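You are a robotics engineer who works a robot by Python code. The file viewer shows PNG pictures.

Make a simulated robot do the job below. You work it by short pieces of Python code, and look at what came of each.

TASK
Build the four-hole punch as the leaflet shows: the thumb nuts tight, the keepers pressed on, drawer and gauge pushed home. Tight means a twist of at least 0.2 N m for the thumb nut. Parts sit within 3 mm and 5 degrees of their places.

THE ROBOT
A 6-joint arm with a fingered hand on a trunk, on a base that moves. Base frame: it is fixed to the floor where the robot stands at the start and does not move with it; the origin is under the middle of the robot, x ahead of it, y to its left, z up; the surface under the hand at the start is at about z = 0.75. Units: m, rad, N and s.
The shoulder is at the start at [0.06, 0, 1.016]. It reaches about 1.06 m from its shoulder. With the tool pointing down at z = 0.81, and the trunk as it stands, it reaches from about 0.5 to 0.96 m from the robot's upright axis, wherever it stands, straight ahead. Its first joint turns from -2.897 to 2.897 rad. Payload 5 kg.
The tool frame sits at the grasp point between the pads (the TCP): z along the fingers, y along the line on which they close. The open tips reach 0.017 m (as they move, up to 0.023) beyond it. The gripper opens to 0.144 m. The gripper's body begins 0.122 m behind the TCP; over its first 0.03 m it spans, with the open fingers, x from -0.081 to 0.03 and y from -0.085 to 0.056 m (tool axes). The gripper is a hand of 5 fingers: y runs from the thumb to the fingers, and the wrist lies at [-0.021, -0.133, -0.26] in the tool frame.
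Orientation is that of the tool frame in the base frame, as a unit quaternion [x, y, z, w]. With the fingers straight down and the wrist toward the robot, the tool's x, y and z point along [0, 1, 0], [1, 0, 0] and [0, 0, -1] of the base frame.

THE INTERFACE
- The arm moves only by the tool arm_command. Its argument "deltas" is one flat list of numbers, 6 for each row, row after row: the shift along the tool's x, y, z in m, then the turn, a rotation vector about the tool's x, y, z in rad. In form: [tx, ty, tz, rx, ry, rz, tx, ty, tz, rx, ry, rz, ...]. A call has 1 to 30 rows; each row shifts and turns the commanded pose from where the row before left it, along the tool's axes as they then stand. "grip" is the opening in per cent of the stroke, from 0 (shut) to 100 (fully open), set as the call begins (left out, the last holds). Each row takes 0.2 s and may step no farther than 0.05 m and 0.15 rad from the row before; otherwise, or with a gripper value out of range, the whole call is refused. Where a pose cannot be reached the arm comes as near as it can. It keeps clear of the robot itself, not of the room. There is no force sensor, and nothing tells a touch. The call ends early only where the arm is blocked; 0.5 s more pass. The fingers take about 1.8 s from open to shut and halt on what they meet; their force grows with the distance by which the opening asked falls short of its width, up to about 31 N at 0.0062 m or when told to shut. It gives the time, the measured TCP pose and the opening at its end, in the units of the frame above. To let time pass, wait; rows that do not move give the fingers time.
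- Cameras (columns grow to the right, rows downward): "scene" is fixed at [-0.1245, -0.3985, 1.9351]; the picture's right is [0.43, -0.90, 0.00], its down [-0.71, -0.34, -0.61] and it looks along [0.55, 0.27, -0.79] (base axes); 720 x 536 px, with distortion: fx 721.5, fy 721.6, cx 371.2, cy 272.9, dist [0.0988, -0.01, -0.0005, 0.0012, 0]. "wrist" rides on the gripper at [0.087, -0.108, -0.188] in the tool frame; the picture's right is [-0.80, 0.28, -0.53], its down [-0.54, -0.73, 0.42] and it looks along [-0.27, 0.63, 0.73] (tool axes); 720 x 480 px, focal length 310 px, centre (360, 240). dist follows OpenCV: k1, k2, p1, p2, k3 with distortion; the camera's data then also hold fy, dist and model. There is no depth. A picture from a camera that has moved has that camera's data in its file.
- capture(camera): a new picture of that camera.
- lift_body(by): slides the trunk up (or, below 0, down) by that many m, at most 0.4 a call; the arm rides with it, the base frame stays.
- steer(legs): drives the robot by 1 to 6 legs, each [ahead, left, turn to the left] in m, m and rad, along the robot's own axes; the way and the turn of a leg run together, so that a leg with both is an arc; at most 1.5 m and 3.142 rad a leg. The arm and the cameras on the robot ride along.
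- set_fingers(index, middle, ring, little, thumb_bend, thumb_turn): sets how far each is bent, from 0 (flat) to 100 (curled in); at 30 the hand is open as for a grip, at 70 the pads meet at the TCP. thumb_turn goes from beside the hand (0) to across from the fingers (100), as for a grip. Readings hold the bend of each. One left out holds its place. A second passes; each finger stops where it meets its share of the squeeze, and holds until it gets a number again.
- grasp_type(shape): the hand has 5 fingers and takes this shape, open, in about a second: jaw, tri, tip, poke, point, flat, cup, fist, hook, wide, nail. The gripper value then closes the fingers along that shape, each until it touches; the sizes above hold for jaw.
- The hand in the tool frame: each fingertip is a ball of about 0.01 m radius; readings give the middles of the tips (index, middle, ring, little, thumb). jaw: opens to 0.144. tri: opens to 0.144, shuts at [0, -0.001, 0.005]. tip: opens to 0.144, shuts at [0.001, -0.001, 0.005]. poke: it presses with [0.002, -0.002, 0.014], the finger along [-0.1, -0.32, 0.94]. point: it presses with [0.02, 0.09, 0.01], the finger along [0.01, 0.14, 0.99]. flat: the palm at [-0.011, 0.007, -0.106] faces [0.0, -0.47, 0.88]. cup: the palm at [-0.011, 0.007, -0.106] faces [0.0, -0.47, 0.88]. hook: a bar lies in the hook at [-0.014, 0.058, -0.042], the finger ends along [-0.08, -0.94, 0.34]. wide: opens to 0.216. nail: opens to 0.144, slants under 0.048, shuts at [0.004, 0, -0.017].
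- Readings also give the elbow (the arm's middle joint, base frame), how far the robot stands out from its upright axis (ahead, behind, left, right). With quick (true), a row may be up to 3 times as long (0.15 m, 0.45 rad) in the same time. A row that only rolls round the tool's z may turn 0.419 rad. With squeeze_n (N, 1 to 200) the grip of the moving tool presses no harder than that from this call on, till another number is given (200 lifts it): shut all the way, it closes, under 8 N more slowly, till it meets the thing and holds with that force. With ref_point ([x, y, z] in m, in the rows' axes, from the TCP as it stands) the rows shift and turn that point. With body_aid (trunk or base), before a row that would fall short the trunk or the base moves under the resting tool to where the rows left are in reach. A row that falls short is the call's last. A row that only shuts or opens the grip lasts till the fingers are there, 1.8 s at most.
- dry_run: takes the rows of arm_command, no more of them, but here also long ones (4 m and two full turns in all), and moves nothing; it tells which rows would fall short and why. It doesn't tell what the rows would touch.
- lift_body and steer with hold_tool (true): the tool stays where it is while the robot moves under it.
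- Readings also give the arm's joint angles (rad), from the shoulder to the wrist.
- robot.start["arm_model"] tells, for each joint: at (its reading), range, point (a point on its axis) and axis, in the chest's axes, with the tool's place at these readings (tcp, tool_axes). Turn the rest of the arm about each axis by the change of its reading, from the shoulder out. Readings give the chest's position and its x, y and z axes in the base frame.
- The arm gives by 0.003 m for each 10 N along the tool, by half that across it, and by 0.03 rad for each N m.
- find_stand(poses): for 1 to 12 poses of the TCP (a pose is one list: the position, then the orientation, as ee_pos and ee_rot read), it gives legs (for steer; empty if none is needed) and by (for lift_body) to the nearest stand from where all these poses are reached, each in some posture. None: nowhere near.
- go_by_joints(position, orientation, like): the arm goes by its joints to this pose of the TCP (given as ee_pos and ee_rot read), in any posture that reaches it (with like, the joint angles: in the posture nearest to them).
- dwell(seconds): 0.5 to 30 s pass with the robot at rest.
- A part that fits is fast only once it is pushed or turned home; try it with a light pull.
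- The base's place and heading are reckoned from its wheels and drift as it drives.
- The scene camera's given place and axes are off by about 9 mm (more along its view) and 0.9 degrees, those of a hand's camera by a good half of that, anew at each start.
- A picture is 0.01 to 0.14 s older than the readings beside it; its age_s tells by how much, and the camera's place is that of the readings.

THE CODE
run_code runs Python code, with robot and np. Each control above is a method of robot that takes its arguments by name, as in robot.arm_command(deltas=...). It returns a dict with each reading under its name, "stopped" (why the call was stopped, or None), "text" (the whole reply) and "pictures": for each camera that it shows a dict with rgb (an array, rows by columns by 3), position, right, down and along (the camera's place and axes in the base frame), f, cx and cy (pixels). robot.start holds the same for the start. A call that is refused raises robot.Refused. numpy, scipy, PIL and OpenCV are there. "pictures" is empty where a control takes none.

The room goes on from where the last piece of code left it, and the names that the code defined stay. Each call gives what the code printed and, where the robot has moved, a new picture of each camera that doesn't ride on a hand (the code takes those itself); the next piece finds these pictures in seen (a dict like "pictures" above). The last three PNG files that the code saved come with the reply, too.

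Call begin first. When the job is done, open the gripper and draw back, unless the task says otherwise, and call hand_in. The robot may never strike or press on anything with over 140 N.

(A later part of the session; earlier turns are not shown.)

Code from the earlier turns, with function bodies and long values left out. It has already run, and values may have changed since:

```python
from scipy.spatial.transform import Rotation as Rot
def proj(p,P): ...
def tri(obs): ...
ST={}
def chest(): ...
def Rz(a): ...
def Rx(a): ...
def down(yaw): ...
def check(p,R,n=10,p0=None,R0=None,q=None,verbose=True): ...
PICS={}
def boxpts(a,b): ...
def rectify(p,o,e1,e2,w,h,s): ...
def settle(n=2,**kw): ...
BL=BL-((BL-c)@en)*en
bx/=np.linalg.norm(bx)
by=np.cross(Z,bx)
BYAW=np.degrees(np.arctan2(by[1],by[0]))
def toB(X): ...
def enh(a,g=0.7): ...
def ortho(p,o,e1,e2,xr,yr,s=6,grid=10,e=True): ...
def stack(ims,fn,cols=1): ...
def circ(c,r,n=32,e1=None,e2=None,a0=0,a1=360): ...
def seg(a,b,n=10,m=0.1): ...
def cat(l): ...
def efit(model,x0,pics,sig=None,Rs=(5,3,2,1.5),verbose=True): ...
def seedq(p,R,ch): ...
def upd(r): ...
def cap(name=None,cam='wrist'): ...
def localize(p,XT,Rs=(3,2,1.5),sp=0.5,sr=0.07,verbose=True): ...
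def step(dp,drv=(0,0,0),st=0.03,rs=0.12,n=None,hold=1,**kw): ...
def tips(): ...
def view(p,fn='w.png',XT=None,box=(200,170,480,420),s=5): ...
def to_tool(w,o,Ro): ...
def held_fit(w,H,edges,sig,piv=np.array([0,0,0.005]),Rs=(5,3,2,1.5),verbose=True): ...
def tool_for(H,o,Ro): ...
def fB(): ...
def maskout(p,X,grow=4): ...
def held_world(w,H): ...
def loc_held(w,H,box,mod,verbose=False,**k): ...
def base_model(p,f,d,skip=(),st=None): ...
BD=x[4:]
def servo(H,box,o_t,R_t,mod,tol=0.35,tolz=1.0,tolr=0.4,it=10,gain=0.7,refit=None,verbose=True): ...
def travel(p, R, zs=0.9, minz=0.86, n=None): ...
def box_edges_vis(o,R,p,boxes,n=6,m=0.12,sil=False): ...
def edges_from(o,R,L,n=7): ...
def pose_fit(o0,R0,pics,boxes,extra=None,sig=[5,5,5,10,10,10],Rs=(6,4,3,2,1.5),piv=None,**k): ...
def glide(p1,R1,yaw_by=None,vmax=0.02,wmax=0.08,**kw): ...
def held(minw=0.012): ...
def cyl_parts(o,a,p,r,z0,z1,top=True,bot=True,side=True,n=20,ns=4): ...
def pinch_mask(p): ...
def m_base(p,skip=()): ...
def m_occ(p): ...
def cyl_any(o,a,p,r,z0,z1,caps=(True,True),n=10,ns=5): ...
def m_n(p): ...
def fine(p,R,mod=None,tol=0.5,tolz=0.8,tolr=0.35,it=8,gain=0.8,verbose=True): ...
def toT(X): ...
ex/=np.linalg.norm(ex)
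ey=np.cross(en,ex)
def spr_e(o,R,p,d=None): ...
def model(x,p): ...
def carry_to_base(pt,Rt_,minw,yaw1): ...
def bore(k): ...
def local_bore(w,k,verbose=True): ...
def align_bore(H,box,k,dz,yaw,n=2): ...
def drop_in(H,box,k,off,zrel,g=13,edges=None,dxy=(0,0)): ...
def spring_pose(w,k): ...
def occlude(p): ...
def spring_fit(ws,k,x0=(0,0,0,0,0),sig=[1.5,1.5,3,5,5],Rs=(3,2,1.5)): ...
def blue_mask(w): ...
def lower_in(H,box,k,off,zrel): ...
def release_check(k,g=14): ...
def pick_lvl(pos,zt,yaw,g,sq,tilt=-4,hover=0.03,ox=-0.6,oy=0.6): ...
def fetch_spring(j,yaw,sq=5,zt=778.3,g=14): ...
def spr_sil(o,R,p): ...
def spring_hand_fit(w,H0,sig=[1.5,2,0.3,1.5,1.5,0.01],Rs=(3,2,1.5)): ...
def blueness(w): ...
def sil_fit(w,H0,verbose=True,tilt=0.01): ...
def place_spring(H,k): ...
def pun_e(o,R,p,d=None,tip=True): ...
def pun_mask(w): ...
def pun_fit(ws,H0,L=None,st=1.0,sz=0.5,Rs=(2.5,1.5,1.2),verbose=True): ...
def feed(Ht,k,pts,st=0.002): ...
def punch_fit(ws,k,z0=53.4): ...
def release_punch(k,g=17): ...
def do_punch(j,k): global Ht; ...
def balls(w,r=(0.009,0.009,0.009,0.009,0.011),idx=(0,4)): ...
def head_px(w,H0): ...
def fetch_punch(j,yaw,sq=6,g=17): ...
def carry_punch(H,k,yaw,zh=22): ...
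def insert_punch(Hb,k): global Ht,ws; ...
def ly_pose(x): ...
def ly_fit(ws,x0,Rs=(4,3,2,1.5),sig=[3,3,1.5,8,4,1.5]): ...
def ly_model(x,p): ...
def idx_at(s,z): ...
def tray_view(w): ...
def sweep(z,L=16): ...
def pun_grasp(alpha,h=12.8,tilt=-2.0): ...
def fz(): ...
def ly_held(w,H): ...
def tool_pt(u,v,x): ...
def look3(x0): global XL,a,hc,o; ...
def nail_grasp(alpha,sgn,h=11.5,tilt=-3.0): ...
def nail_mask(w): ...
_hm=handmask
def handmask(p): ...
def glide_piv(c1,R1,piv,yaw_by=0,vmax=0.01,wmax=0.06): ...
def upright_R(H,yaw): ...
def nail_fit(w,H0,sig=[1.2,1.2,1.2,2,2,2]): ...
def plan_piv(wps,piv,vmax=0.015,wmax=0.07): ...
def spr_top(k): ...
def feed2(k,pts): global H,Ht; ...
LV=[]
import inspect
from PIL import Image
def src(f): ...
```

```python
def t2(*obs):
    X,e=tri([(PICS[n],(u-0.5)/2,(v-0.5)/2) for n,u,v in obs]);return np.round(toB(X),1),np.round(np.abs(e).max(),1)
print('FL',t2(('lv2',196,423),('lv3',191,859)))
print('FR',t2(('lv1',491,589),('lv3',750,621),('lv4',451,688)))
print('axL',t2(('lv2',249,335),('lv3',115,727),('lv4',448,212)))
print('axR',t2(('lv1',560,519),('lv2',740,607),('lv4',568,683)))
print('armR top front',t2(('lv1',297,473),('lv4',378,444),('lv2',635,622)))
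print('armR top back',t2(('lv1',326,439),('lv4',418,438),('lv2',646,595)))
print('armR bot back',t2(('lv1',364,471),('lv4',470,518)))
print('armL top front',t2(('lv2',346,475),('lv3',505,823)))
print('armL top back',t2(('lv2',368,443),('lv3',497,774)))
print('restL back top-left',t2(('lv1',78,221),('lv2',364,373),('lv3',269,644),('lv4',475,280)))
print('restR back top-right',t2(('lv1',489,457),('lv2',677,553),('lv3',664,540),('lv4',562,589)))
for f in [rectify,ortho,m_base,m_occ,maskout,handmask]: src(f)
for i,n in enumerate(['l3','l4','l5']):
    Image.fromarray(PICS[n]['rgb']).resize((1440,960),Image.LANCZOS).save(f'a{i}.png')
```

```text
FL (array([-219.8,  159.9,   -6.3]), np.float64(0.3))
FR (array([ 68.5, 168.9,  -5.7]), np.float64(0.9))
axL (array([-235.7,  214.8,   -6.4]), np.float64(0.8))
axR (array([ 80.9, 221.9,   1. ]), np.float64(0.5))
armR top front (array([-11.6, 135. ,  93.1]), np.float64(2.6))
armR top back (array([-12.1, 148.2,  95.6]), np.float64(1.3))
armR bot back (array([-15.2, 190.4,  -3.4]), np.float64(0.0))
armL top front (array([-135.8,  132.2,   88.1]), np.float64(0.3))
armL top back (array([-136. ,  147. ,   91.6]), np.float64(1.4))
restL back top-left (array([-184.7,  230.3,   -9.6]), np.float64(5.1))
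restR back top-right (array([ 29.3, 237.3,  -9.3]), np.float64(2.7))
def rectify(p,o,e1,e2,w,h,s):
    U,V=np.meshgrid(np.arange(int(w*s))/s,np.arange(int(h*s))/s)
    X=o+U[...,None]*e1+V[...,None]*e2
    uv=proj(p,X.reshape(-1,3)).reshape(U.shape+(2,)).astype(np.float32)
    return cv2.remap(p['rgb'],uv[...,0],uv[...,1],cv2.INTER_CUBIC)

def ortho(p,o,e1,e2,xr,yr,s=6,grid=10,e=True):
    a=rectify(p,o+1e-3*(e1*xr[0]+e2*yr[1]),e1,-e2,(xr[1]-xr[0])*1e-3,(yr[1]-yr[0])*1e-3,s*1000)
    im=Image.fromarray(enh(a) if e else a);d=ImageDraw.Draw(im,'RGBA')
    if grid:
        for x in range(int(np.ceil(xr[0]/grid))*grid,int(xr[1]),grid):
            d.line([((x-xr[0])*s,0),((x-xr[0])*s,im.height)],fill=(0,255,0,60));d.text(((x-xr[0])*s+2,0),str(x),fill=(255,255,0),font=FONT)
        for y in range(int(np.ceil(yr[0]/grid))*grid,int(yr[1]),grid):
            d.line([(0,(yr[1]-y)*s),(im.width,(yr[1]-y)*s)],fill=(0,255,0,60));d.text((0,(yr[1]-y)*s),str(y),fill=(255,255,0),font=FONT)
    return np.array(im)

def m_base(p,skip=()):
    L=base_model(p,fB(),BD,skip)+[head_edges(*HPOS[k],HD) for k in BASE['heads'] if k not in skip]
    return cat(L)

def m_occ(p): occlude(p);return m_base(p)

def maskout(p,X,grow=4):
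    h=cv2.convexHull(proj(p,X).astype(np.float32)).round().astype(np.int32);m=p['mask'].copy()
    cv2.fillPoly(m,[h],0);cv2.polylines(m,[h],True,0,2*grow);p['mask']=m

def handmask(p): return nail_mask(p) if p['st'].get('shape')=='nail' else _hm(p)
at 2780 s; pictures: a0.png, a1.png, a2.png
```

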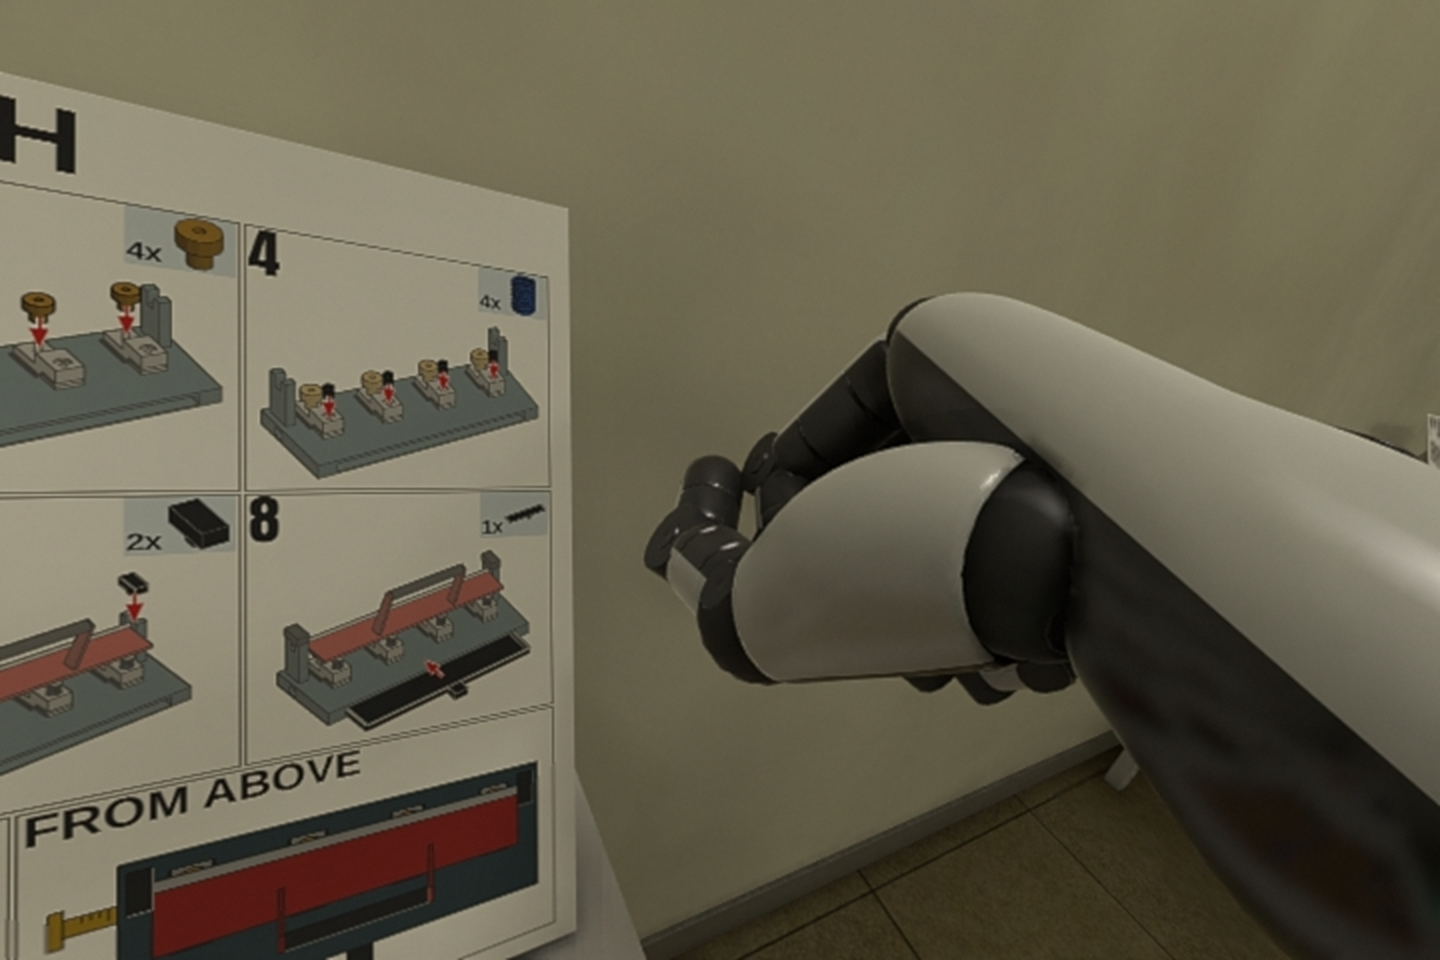

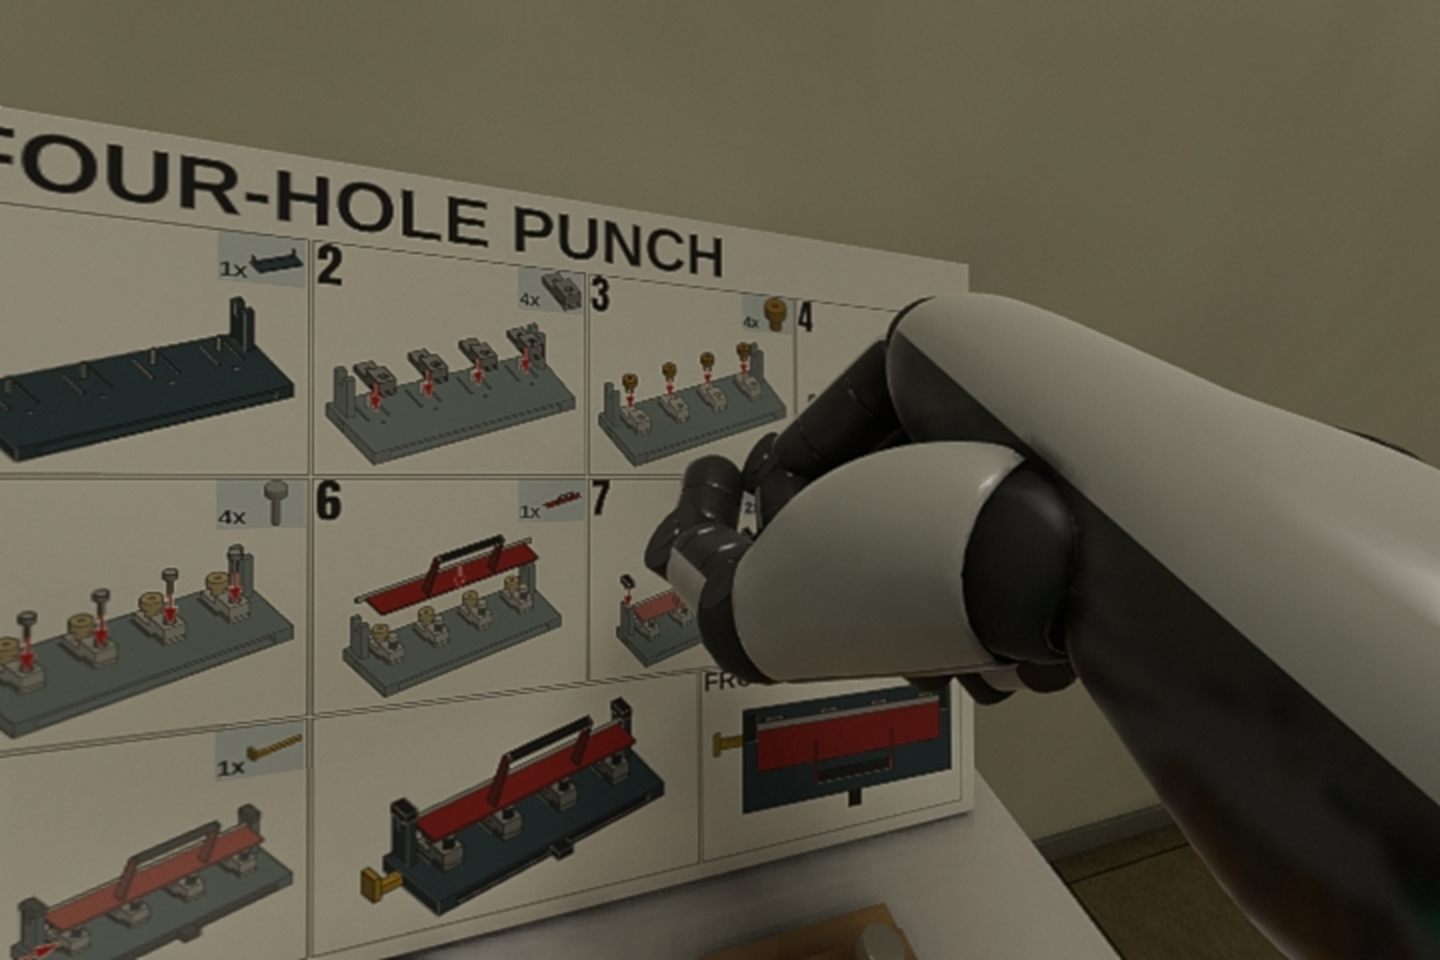

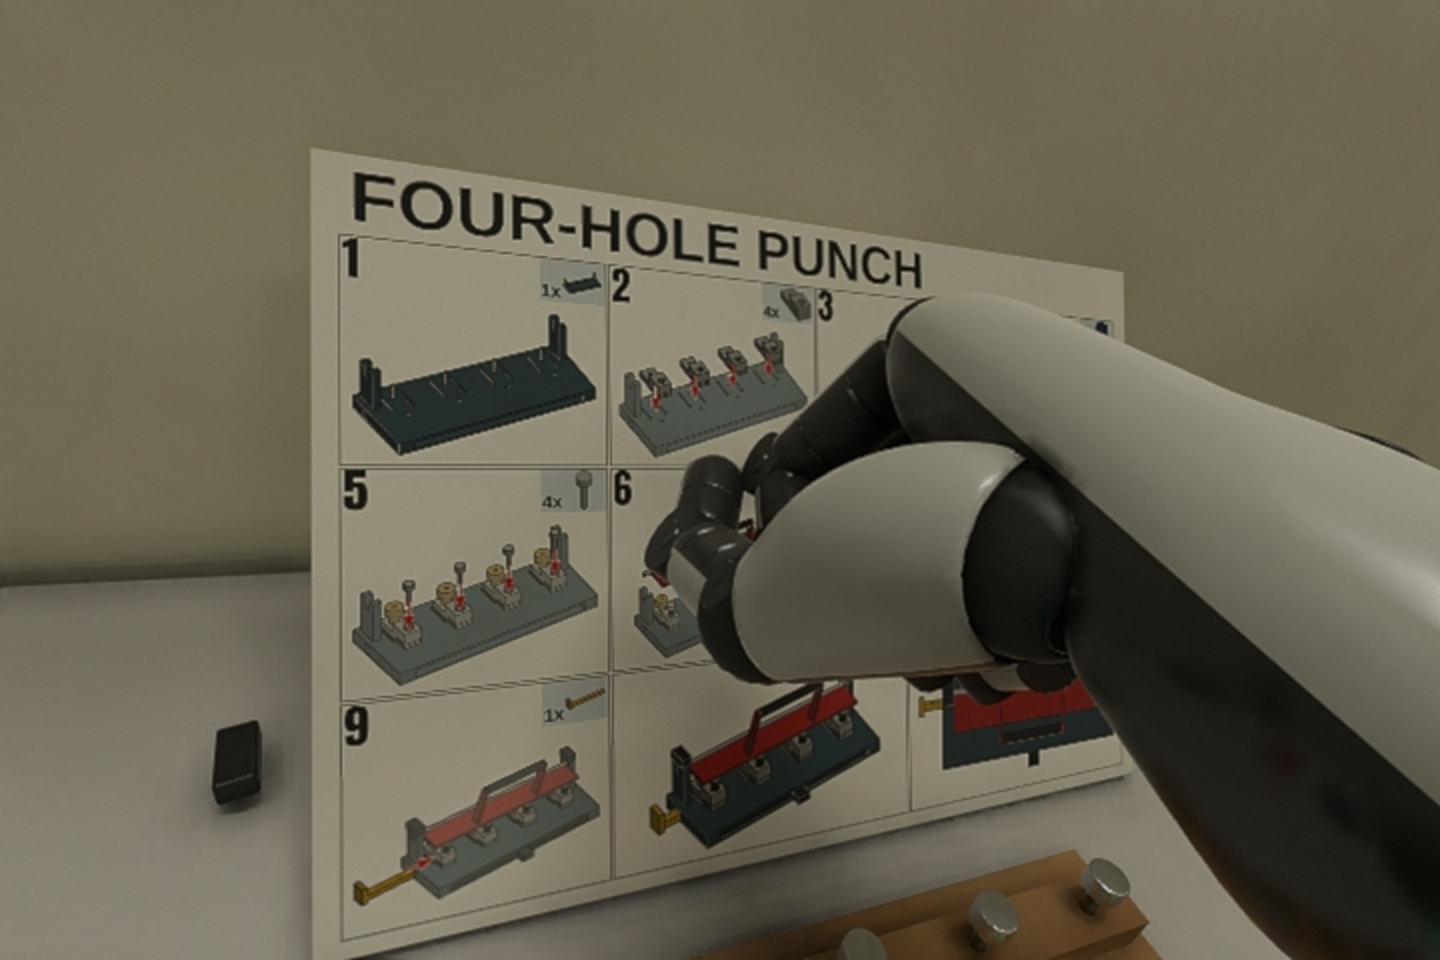

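```python
LD=dict(ax=158.,ra=5.,px=144.,py=-57.,pz=-1.,hy=-79.,hz=88.,rh=8.,arm=62.)
def lever_edges(o,R,p,D=None,parts=('axle','plate','handle'),xr=None):
    D=D or LD;L=[];a=R[:,0]
    if 'axle' in parts:
        for z0,z1,ns in ((-D['ax'],-D['px'],3),(D['px'],D['ax'],3)):
            L+=cyl_any(o,a,p,D['ra'],z0,z1,caps=(False,False),ns=ns)
        # back silhouette along the whole length
        c=p['position']-o;e1=c-a*(c@a);d=np.linalg.norm(e1);e1/=d;e2=np.cross(a,e1);ph=np.arccos(D['ra']*1e-3/d)
        qs=[o+D['ra']*1e-3*(np.cos(ph)*e1+s*np.sin(ph)*e2) for s in(-1,1)];q=max(qs,key=lambda q:(q-o)@(R[:,1]+R[:,2]*0.3))
        L.append(seg(q-a*D['px']*1e-3,q+a*D['px']*1e-3,24,0.03))
        for s in(-1,1): L.append(circ(o+a*s*D['ax']*1e-3,D['ra']*1e-3,5,e1,e2,-60,85))
    f=lambda x,y,z:o+R@np.array([x,y,z])*1e-3
    if 'plate' in parts:
        L.append(seg(f(-D['px'],D['py'],D['pz']),f(-70,D['py'],D['pz']),10,0.06));L.append(seg(f(70,D['py'],D['pz']),f(D['px'],D['py'],D['pz']),10,0.06))
        for s in(-1,1): L.append(seg(f(s*D['px'],D['py'],D['pz']),f(s*D['px'],-6,D['pz']),10,0.08))
    if 'handle' in parts:
        L+=cyl_any(f(0,D['hy'],D['hz']),a,p,D['rh'],-56,56,caps=(False,False),ns=14)
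    return cat(L)
LO0=fB()(-77,218.5,-3);LR0=down(0)*0+Rz(BYAW-90+1.5)
print(LR0[:,0],bx)
keys=['ax','ra','px','py','pz','hy','hz','rh']
def lpose(x):
    return LO0+x[:3]*1e-3,LR0@Rot.from_rotvec(np.radians([0,x[3],x[4]])).as_matrix(),{**LD,**{k:LD[k]+v for k,v in zip(keys,x[5:])}}
def lm(x,p):
    o,R,D=lpose(x);return lever_edges(o,R,p,D)
LV=[PICS['lv%d'%i] for i in(1,2,3,4)]
x=efit(lm,np.zeros(13),LV,sig=[5,5,5,1,3]+[3,1,2,3,3,6,6,2],Rs=(8,5,3,2,1.5))
o,R,D=lpose(x);print(np.round(toB(o),1),np.round(x[3:5],2),{k:round(v,1) for k,v in D.items()})
ims=[]
for i,p in enumerate(LV):
    view(p,'x.png',lm(x,p),box=(0,80,400,440),s=2);ims.append(np.array(Image.open('x.png').convert('RGB')))
stack(ims,'a0.png',2)
```

```text
[-0.3678 -0.9299  0.    ] [-0.392 -0.92   0.   ]
[ 0.81 -0.02  0.79  0.18  0.32 -0.38 -4.19  0.63  1.51 -0.53  1.14  3.56 -0.24] sd [0.12 0.06 0.27 0.09 0.04 0.09 0.07 0.06 0.14 0.35 0.14 0.31 0.03] n 348 med 0.21
[-77.2 219.2  -2.3] [0.18 0.32] {'ax': np.float64(157.6), 'ra': np.float64(0.8), 'px': np.float64(144.6), 'py': np.float64(-55.5), 'pz': np.float64(-1.5), 'hy': np.float64(-77.9), 'hz': np.float64(91.6), 'rh': np.float64(7.8), 'arm': 62.0}
at 2780 s; pictures: x.png, a0.png
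```

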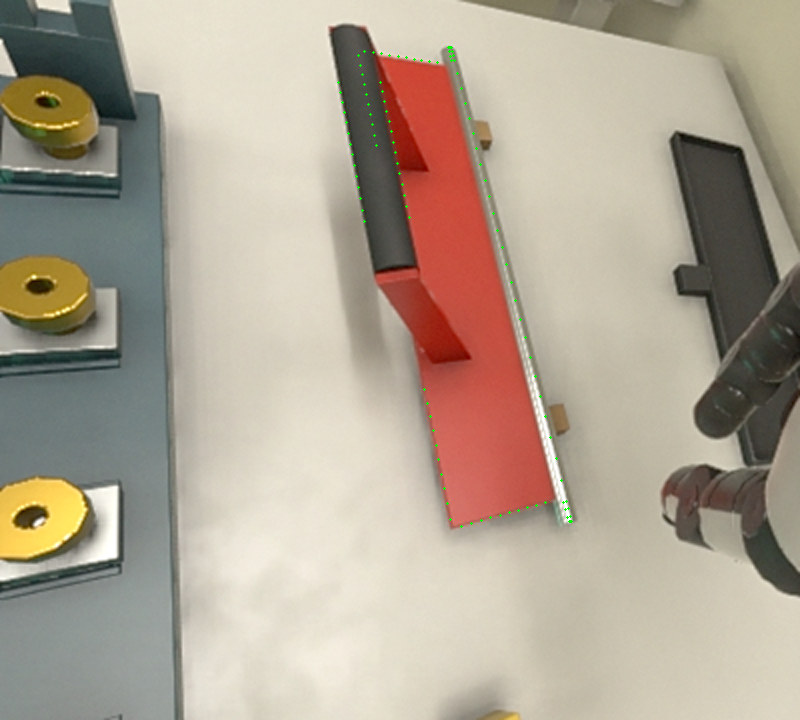

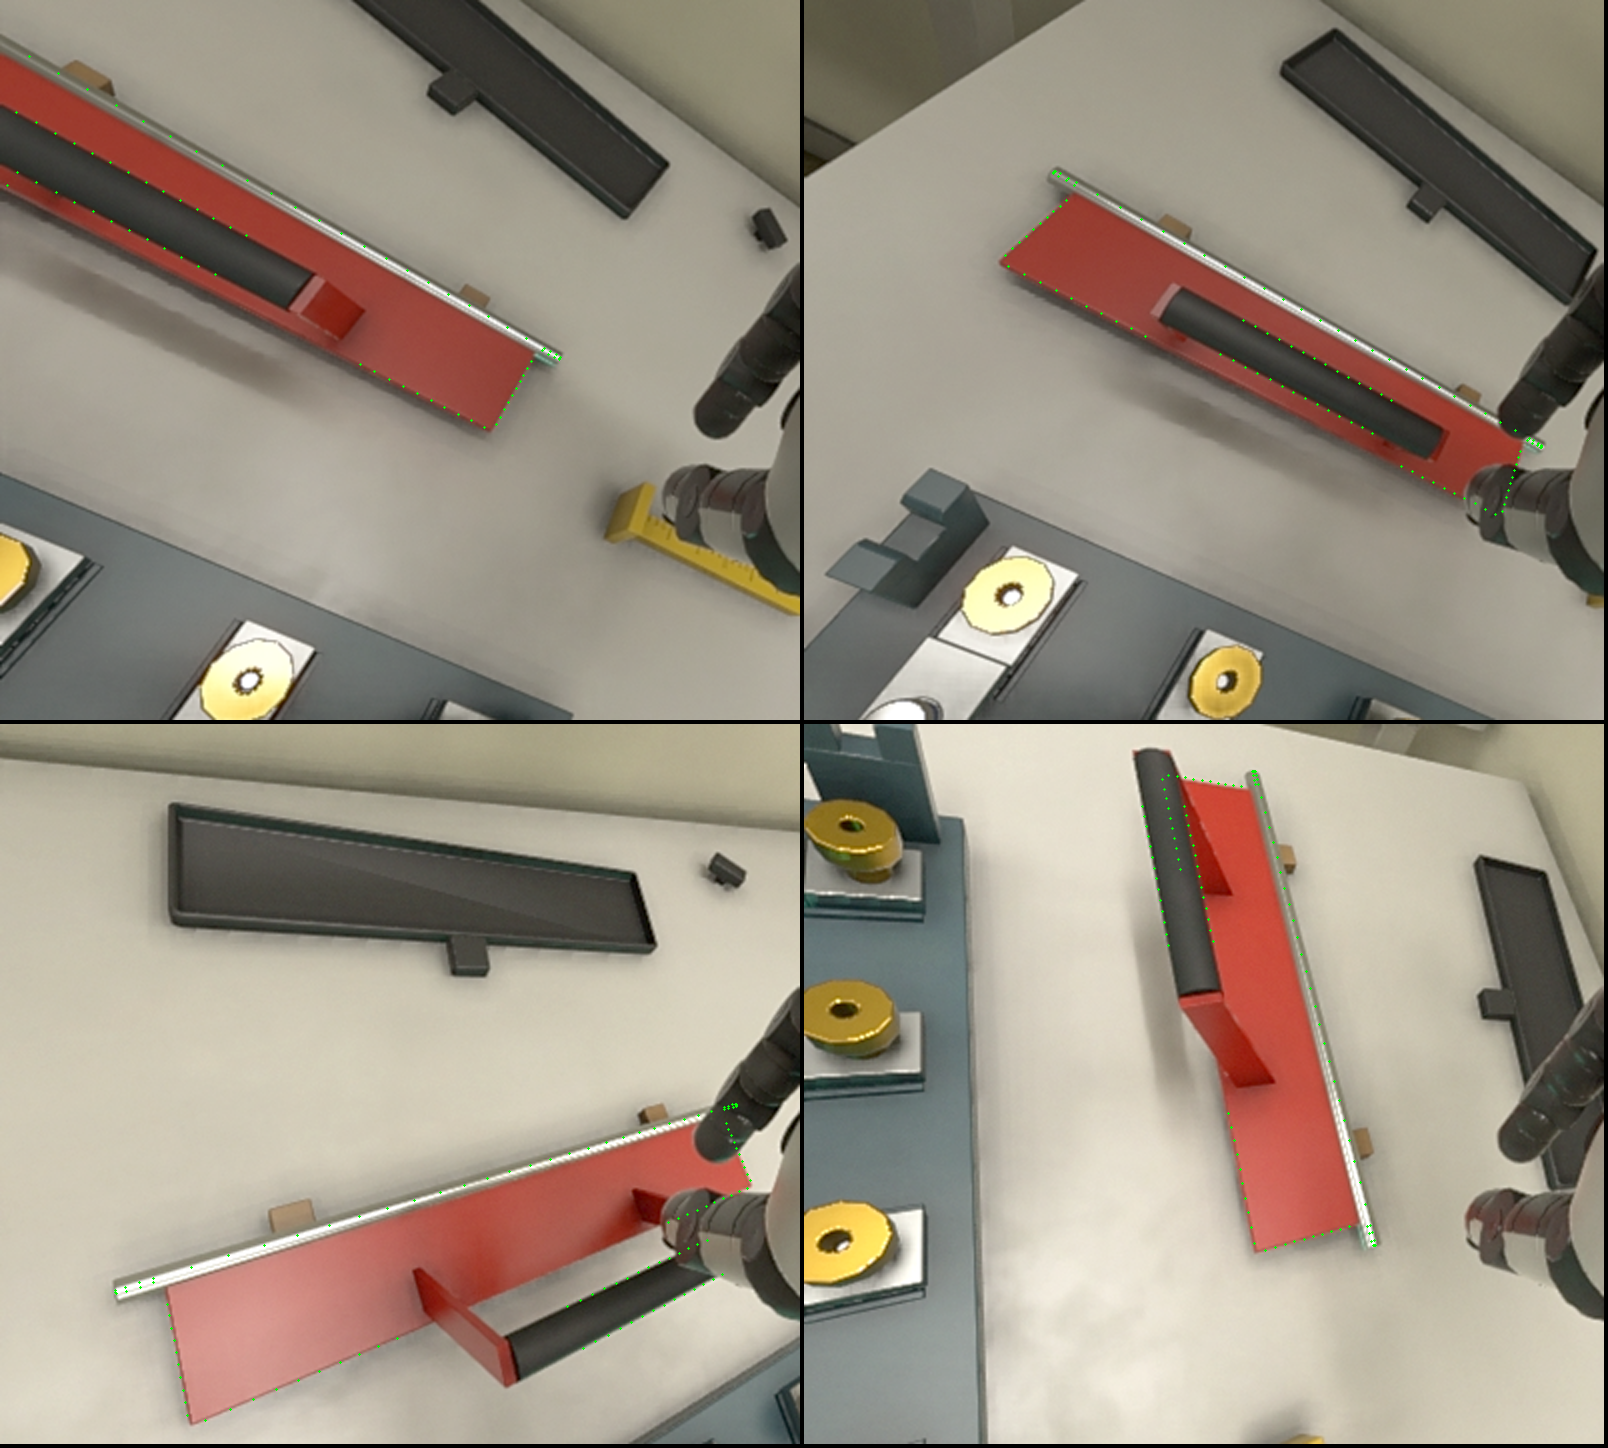

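```python
LO0=fB()(-77.2,219.2,-3.5);LR0=Rz(BYAW-90+1.8)
LD.update(ax=158,ra=4.8,px=144.6,py=-55.5,pz=-0.3,hy=-77.9,hz=92.8,rh=7.9)
x=efit(lm,np.zeros(13),LV,sig=[5,5,5,1,3]+[3,0.3,2,3,3,6,6,2],Rs=(1.5,1.2,1))
o,R,D=lpose(x);print(np.round(toB(o),1),np.round(x[3:5],2),{k:round(float(v),1) for k,v in D.items()})
ims=[]
for p,b in ((LV[2],(45,335,145,435)),(LV[0],(210,220,310,320)),(LV[1],(90,150,190,250)),(LV[3],(210,270,310,370))):
    view(p,'x.png',lm(x,p),box=b,s=7);ims.append(np.array(Image.open('x.png').convert('RGB')))
stack(ims,'a0.png',2)
ims=[]
for p,b in ((LV[2],(195,330,295,430)),(LV[0],(110,190,210,290)),(LV[1],(250,240,350,340)),(LV[3],(160,180,260,280))):
    view(p,'x.png',lm(x,p),box=b,s=7);ims.append(np.array(Image.open('x.png').convert('RGB')))
stack(ims,'a1.png',2)
```

```text
[ 0.46 -0.   -2.26  0.14  0.04  0.02  0.04  0.01 -0.33  2.24 -0.33  2.3  -0.14] sd [0.13 0.07 0.28 0.1  0.04 0.11 0.08 0.07 0.15 0.38 0.14 0.32 0.03] n 349 med 0.23
[-77.3 219.5  -5.8] [0.14 0.04] {'ax': 158.0, 'ra': 4.8, 'px': 144.6, 'py': -55.8, 'pz': 1.9, 'hy': -78.2, 'hz': 95.1, 'rh': 7.8, 'arm': 62.0}
at 2780 s; pictures: a0.png, x.png, a1.png
```

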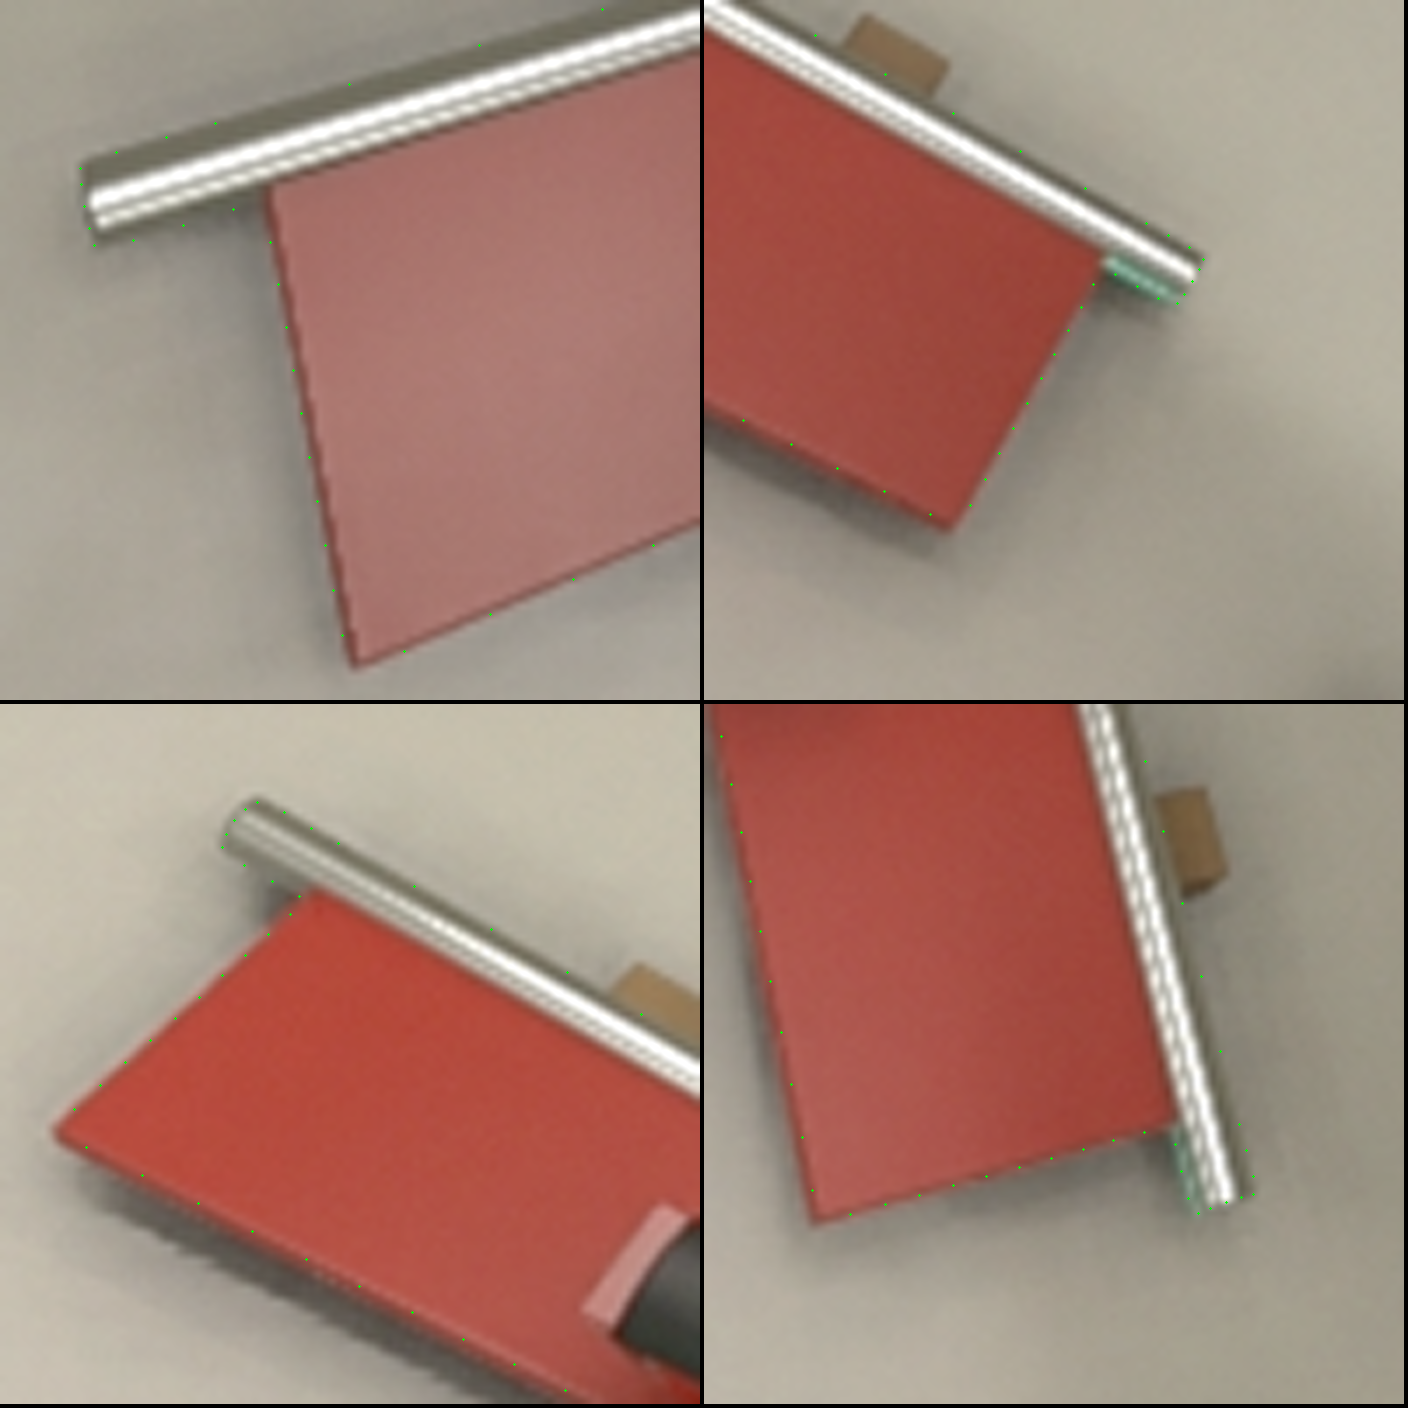

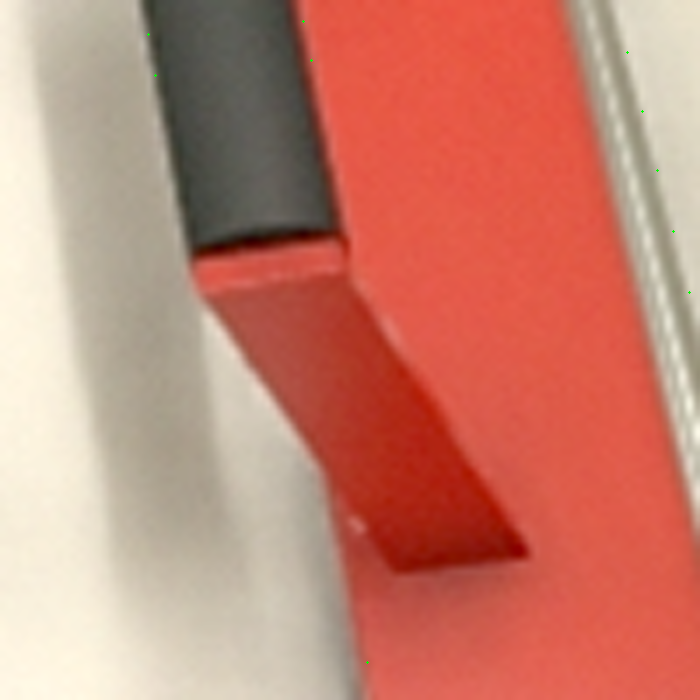

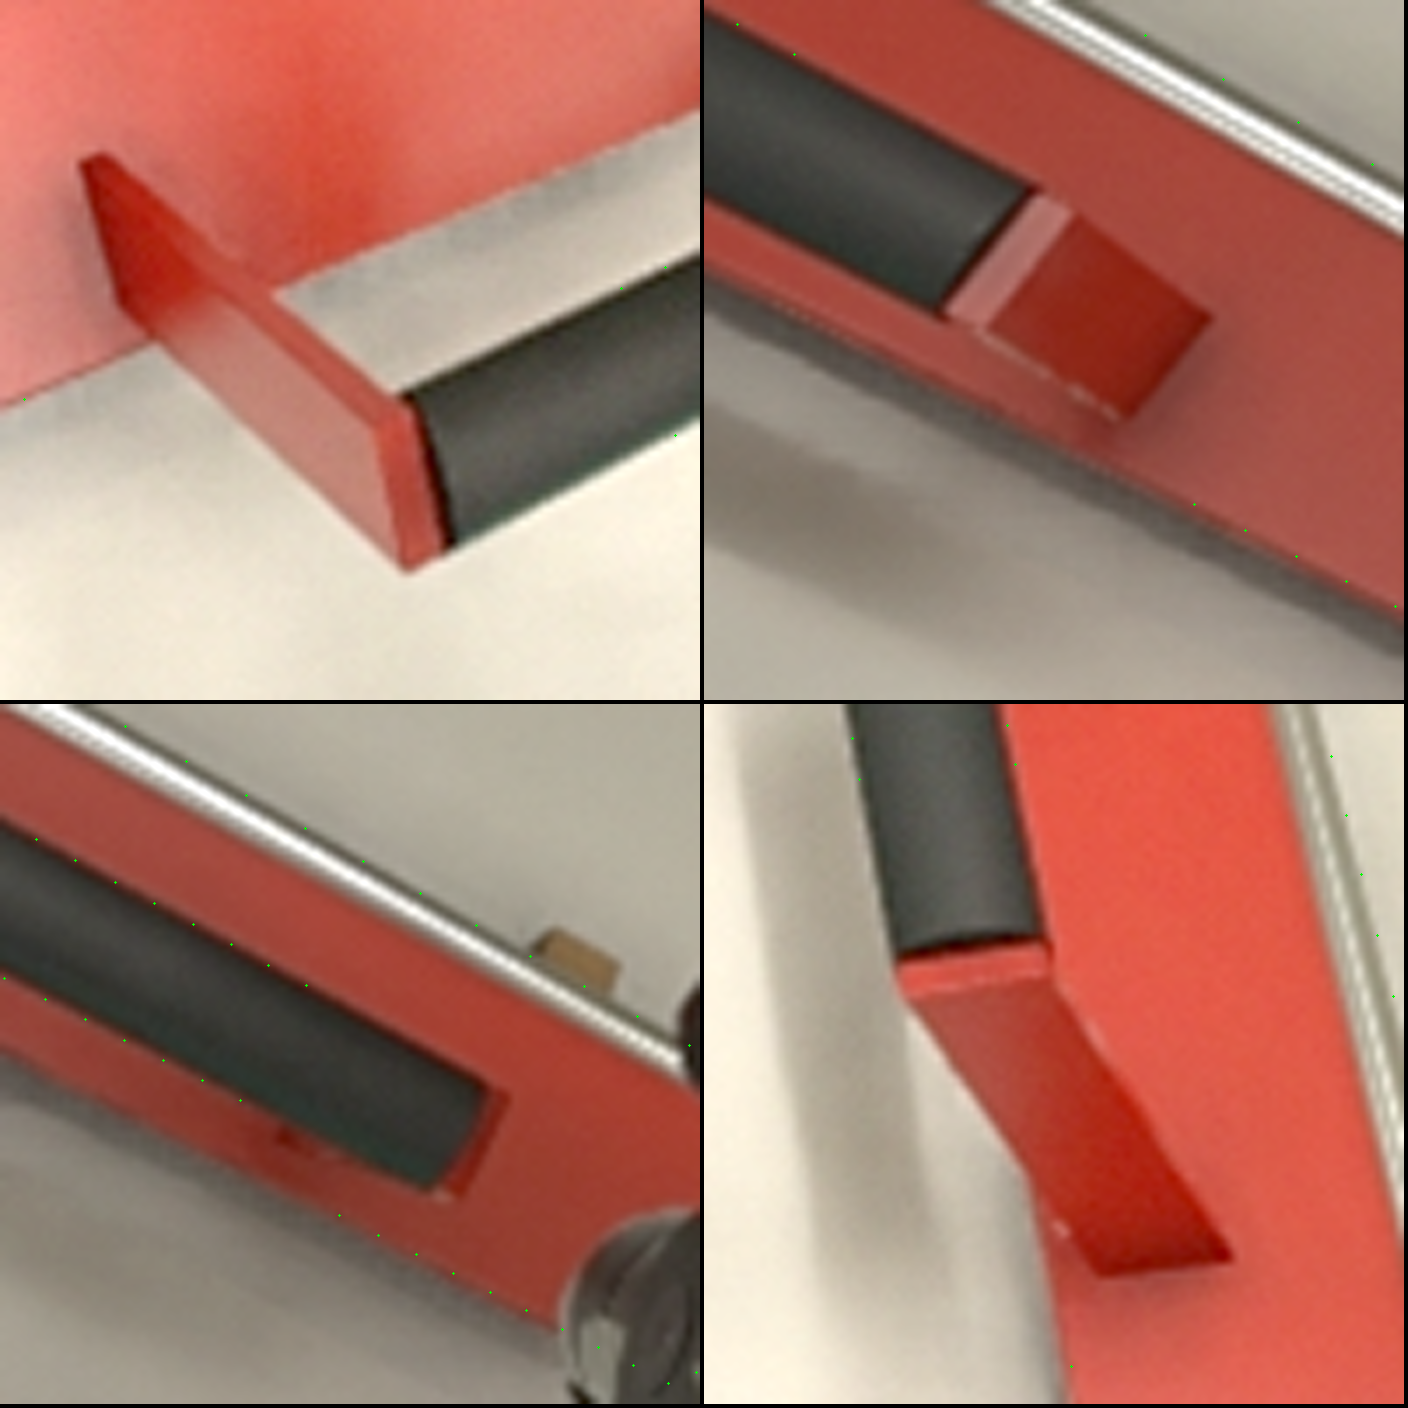

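```python
LO,LR,LD=lpose(x);LD={k:float(v) for k,v in LD.items()};LD['ra']=5.0
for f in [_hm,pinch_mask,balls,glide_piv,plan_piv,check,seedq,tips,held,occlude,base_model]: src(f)
print(BD)
hc=LO+LR@np.array([0,LD['hy'],LD['hz']])*1e-3;print(np.round(toB(hc),1),hc)
for tilt in(-35,-28,-14,0,14,28):
    for nm,c in (('pick',hc),('pickup',hc+[0,0,0.13]),('dest',fB()(0,-32.5,150)),('destup',fB()(0,25,215))):
        R=down(BYAW)@Rx(-tilt)
        s=seedq(c,R,chest());print(tilt,nm,np.round(R[:,2]@by,2),np.round(s[0],2) if isinstance(s,tuple) else np.round(s,2), s[1] if isinstance(s,tuple) else '')
```

```text
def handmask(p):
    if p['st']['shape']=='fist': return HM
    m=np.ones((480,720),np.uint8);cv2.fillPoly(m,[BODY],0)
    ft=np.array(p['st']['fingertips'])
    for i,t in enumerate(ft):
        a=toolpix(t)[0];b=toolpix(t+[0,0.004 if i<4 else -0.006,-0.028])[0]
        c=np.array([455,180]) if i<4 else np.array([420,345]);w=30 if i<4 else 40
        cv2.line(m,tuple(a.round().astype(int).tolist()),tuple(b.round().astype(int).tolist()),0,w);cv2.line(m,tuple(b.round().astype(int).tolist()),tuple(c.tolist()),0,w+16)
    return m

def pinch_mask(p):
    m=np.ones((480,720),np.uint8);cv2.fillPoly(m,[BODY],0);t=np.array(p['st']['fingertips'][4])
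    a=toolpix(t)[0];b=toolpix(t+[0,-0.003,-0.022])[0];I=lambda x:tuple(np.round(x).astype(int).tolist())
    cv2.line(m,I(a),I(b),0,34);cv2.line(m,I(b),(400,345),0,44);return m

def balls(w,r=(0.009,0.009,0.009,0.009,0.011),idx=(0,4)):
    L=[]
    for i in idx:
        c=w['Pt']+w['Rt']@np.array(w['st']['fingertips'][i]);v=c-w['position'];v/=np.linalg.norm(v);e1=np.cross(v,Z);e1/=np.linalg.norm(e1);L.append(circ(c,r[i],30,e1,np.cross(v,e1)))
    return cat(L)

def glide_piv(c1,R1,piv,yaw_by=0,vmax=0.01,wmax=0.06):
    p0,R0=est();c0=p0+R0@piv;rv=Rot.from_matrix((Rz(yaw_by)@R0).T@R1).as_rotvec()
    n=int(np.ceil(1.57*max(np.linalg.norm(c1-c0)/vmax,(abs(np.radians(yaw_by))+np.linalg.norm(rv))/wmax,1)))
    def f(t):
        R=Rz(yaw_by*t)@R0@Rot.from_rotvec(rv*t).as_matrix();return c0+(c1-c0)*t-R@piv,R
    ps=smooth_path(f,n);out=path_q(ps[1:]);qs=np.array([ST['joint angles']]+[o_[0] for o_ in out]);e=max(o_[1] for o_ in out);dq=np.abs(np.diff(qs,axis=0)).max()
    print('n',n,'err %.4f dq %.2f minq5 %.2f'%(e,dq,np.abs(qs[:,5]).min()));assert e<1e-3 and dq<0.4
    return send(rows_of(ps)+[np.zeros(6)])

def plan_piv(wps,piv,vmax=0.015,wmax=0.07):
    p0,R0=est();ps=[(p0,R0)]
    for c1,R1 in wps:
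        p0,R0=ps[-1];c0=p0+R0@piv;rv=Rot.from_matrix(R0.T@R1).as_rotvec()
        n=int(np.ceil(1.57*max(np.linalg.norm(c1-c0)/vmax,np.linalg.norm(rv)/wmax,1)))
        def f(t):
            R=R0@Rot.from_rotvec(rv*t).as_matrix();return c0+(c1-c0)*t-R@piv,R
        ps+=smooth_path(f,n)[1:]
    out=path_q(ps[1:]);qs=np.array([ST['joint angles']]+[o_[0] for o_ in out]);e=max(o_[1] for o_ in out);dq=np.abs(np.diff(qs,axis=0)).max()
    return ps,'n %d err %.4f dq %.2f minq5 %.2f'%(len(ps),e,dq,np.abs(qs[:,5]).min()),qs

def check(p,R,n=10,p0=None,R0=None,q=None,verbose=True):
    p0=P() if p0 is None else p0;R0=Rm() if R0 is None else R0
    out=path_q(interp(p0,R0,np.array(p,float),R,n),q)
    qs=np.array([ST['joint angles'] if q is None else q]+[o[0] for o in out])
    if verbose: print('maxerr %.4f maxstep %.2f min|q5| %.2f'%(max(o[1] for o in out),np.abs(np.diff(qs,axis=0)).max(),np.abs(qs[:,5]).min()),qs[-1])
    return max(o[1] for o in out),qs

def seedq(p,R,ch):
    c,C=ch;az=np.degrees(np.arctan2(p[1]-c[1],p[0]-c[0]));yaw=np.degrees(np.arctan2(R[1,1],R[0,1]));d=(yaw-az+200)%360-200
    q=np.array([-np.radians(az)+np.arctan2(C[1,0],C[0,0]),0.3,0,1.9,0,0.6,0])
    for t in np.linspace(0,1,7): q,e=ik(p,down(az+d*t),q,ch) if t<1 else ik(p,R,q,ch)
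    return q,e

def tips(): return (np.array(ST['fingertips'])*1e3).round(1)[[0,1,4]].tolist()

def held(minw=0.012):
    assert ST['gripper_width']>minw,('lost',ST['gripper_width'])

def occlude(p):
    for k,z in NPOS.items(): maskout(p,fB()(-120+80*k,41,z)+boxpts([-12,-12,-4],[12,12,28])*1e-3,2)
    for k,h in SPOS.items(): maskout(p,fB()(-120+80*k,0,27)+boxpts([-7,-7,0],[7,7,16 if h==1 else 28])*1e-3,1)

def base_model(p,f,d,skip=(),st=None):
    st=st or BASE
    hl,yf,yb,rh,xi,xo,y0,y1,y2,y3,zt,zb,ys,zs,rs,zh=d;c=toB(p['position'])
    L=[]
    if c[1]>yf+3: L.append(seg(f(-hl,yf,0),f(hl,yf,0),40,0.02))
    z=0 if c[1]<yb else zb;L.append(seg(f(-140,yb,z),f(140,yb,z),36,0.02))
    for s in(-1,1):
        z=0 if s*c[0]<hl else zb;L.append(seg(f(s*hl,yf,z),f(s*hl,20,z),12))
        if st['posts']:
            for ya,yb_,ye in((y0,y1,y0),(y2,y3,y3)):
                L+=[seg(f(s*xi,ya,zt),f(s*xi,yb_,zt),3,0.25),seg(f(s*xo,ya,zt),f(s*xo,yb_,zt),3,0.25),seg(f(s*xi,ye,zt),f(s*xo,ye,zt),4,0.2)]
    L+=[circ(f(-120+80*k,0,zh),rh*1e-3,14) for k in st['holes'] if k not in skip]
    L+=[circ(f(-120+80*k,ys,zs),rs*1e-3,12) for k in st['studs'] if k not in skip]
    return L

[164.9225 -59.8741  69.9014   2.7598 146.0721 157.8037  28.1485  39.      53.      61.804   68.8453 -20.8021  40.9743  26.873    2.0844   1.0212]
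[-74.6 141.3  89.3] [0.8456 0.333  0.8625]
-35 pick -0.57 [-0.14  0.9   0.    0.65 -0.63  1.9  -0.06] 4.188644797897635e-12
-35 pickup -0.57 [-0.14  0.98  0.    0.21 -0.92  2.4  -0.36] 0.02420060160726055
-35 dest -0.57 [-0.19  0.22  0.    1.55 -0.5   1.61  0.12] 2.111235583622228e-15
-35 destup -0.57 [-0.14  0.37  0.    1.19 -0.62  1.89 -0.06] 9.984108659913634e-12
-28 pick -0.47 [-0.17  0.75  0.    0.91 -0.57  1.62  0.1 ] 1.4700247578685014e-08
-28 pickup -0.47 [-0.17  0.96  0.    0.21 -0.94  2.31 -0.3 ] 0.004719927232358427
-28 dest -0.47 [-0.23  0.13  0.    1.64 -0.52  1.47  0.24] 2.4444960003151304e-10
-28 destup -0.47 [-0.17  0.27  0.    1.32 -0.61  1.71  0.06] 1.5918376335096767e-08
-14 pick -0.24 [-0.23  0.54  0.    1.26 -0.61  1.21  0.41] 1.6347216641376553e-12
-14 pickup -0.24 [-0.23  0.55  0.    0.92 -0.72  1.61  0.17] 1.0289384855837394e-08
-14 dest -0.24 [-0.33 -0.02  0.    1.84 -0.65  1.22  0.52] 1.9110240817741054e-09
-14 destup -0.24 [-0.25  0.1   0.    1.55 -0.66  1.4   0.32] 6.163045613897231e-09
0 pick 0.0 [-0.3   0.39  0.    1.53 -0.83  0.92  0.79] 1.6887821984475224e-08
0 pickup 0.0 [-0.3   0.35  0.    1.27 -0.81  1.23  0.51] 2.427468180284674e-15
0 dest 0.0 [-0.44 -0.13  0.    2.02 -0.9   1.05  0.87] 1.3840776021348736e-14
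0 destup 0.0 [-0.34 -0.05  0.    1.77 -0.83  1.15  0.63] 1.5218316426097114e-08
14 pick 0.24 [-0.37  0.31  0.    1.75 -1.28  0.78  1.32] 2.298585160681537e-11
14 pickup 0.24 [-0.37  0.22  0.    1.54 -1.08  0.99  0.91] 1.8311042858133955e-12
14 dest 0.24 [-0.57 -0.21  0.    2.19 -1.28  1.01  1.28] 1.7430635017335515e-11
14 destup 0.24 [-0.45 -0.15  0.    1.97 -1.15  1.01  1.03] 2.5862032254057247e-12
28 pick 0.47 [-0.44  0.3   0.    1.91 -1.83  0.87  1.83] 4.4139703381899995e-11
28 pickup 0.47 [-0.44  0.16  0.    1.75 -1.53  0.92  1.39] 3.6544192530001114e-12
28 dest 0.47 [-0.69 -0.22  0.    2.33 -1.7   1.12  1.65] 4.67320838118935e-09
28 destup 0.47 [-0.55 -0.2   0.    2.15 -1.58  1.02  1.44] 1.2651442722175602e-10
at 2780 s; pictures: none, as the robot has not moved
```

```python
LYAW=np.degrees(np.arctan2(LR[1,1],LR[0,1]));print(LYAW,BYAW)
step([0,0,0.03])
upd(robot.grasp_type(shape='tri'));settle(3,grip=30)
print(ST.get('shape'),tips(),ST['gripper_width'])
RG=down(LYAW)@Rx(-16);HT=np.array([0.0005,0,0.002])
pg=hc-RG@HT
glide(pg-RG[:,2]*0.05,RG,vmax=0.03,wmax=0.1)
w=cap('cur');print(localize(w,m_occ(w)))
view(w,'a0.png',cat([m_base(w),lever_edges(LO,LR,w)]),box=(0,0,720,480),s=2)
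print(toB(w['Pt']),np.round(w['Rt'].T@(hc-w['Pt'])*1e3,1))
```

```text
-21.241725236501082 -23.080801199207695
tri [[12.5, 30.8, 5.7], [-11.5, 32.4, 5.7], [-0.1, -33.0, 5.0]] 0.0421
[ 0.52 -0.73  0.13 -0.   -0.01 -0.03] sd [0.17 0.12 0.42 0.06 0.06 0.05] n 39 med 0.08
[ 0.5204 -0.7275  0.1338 -0.0027 -0.0136 -0.0336]
[-73.7442 127.4899 139.9652] [ 0.5 -0.7 52.6]
at 2788 s; pictures: scene, a0.png
```

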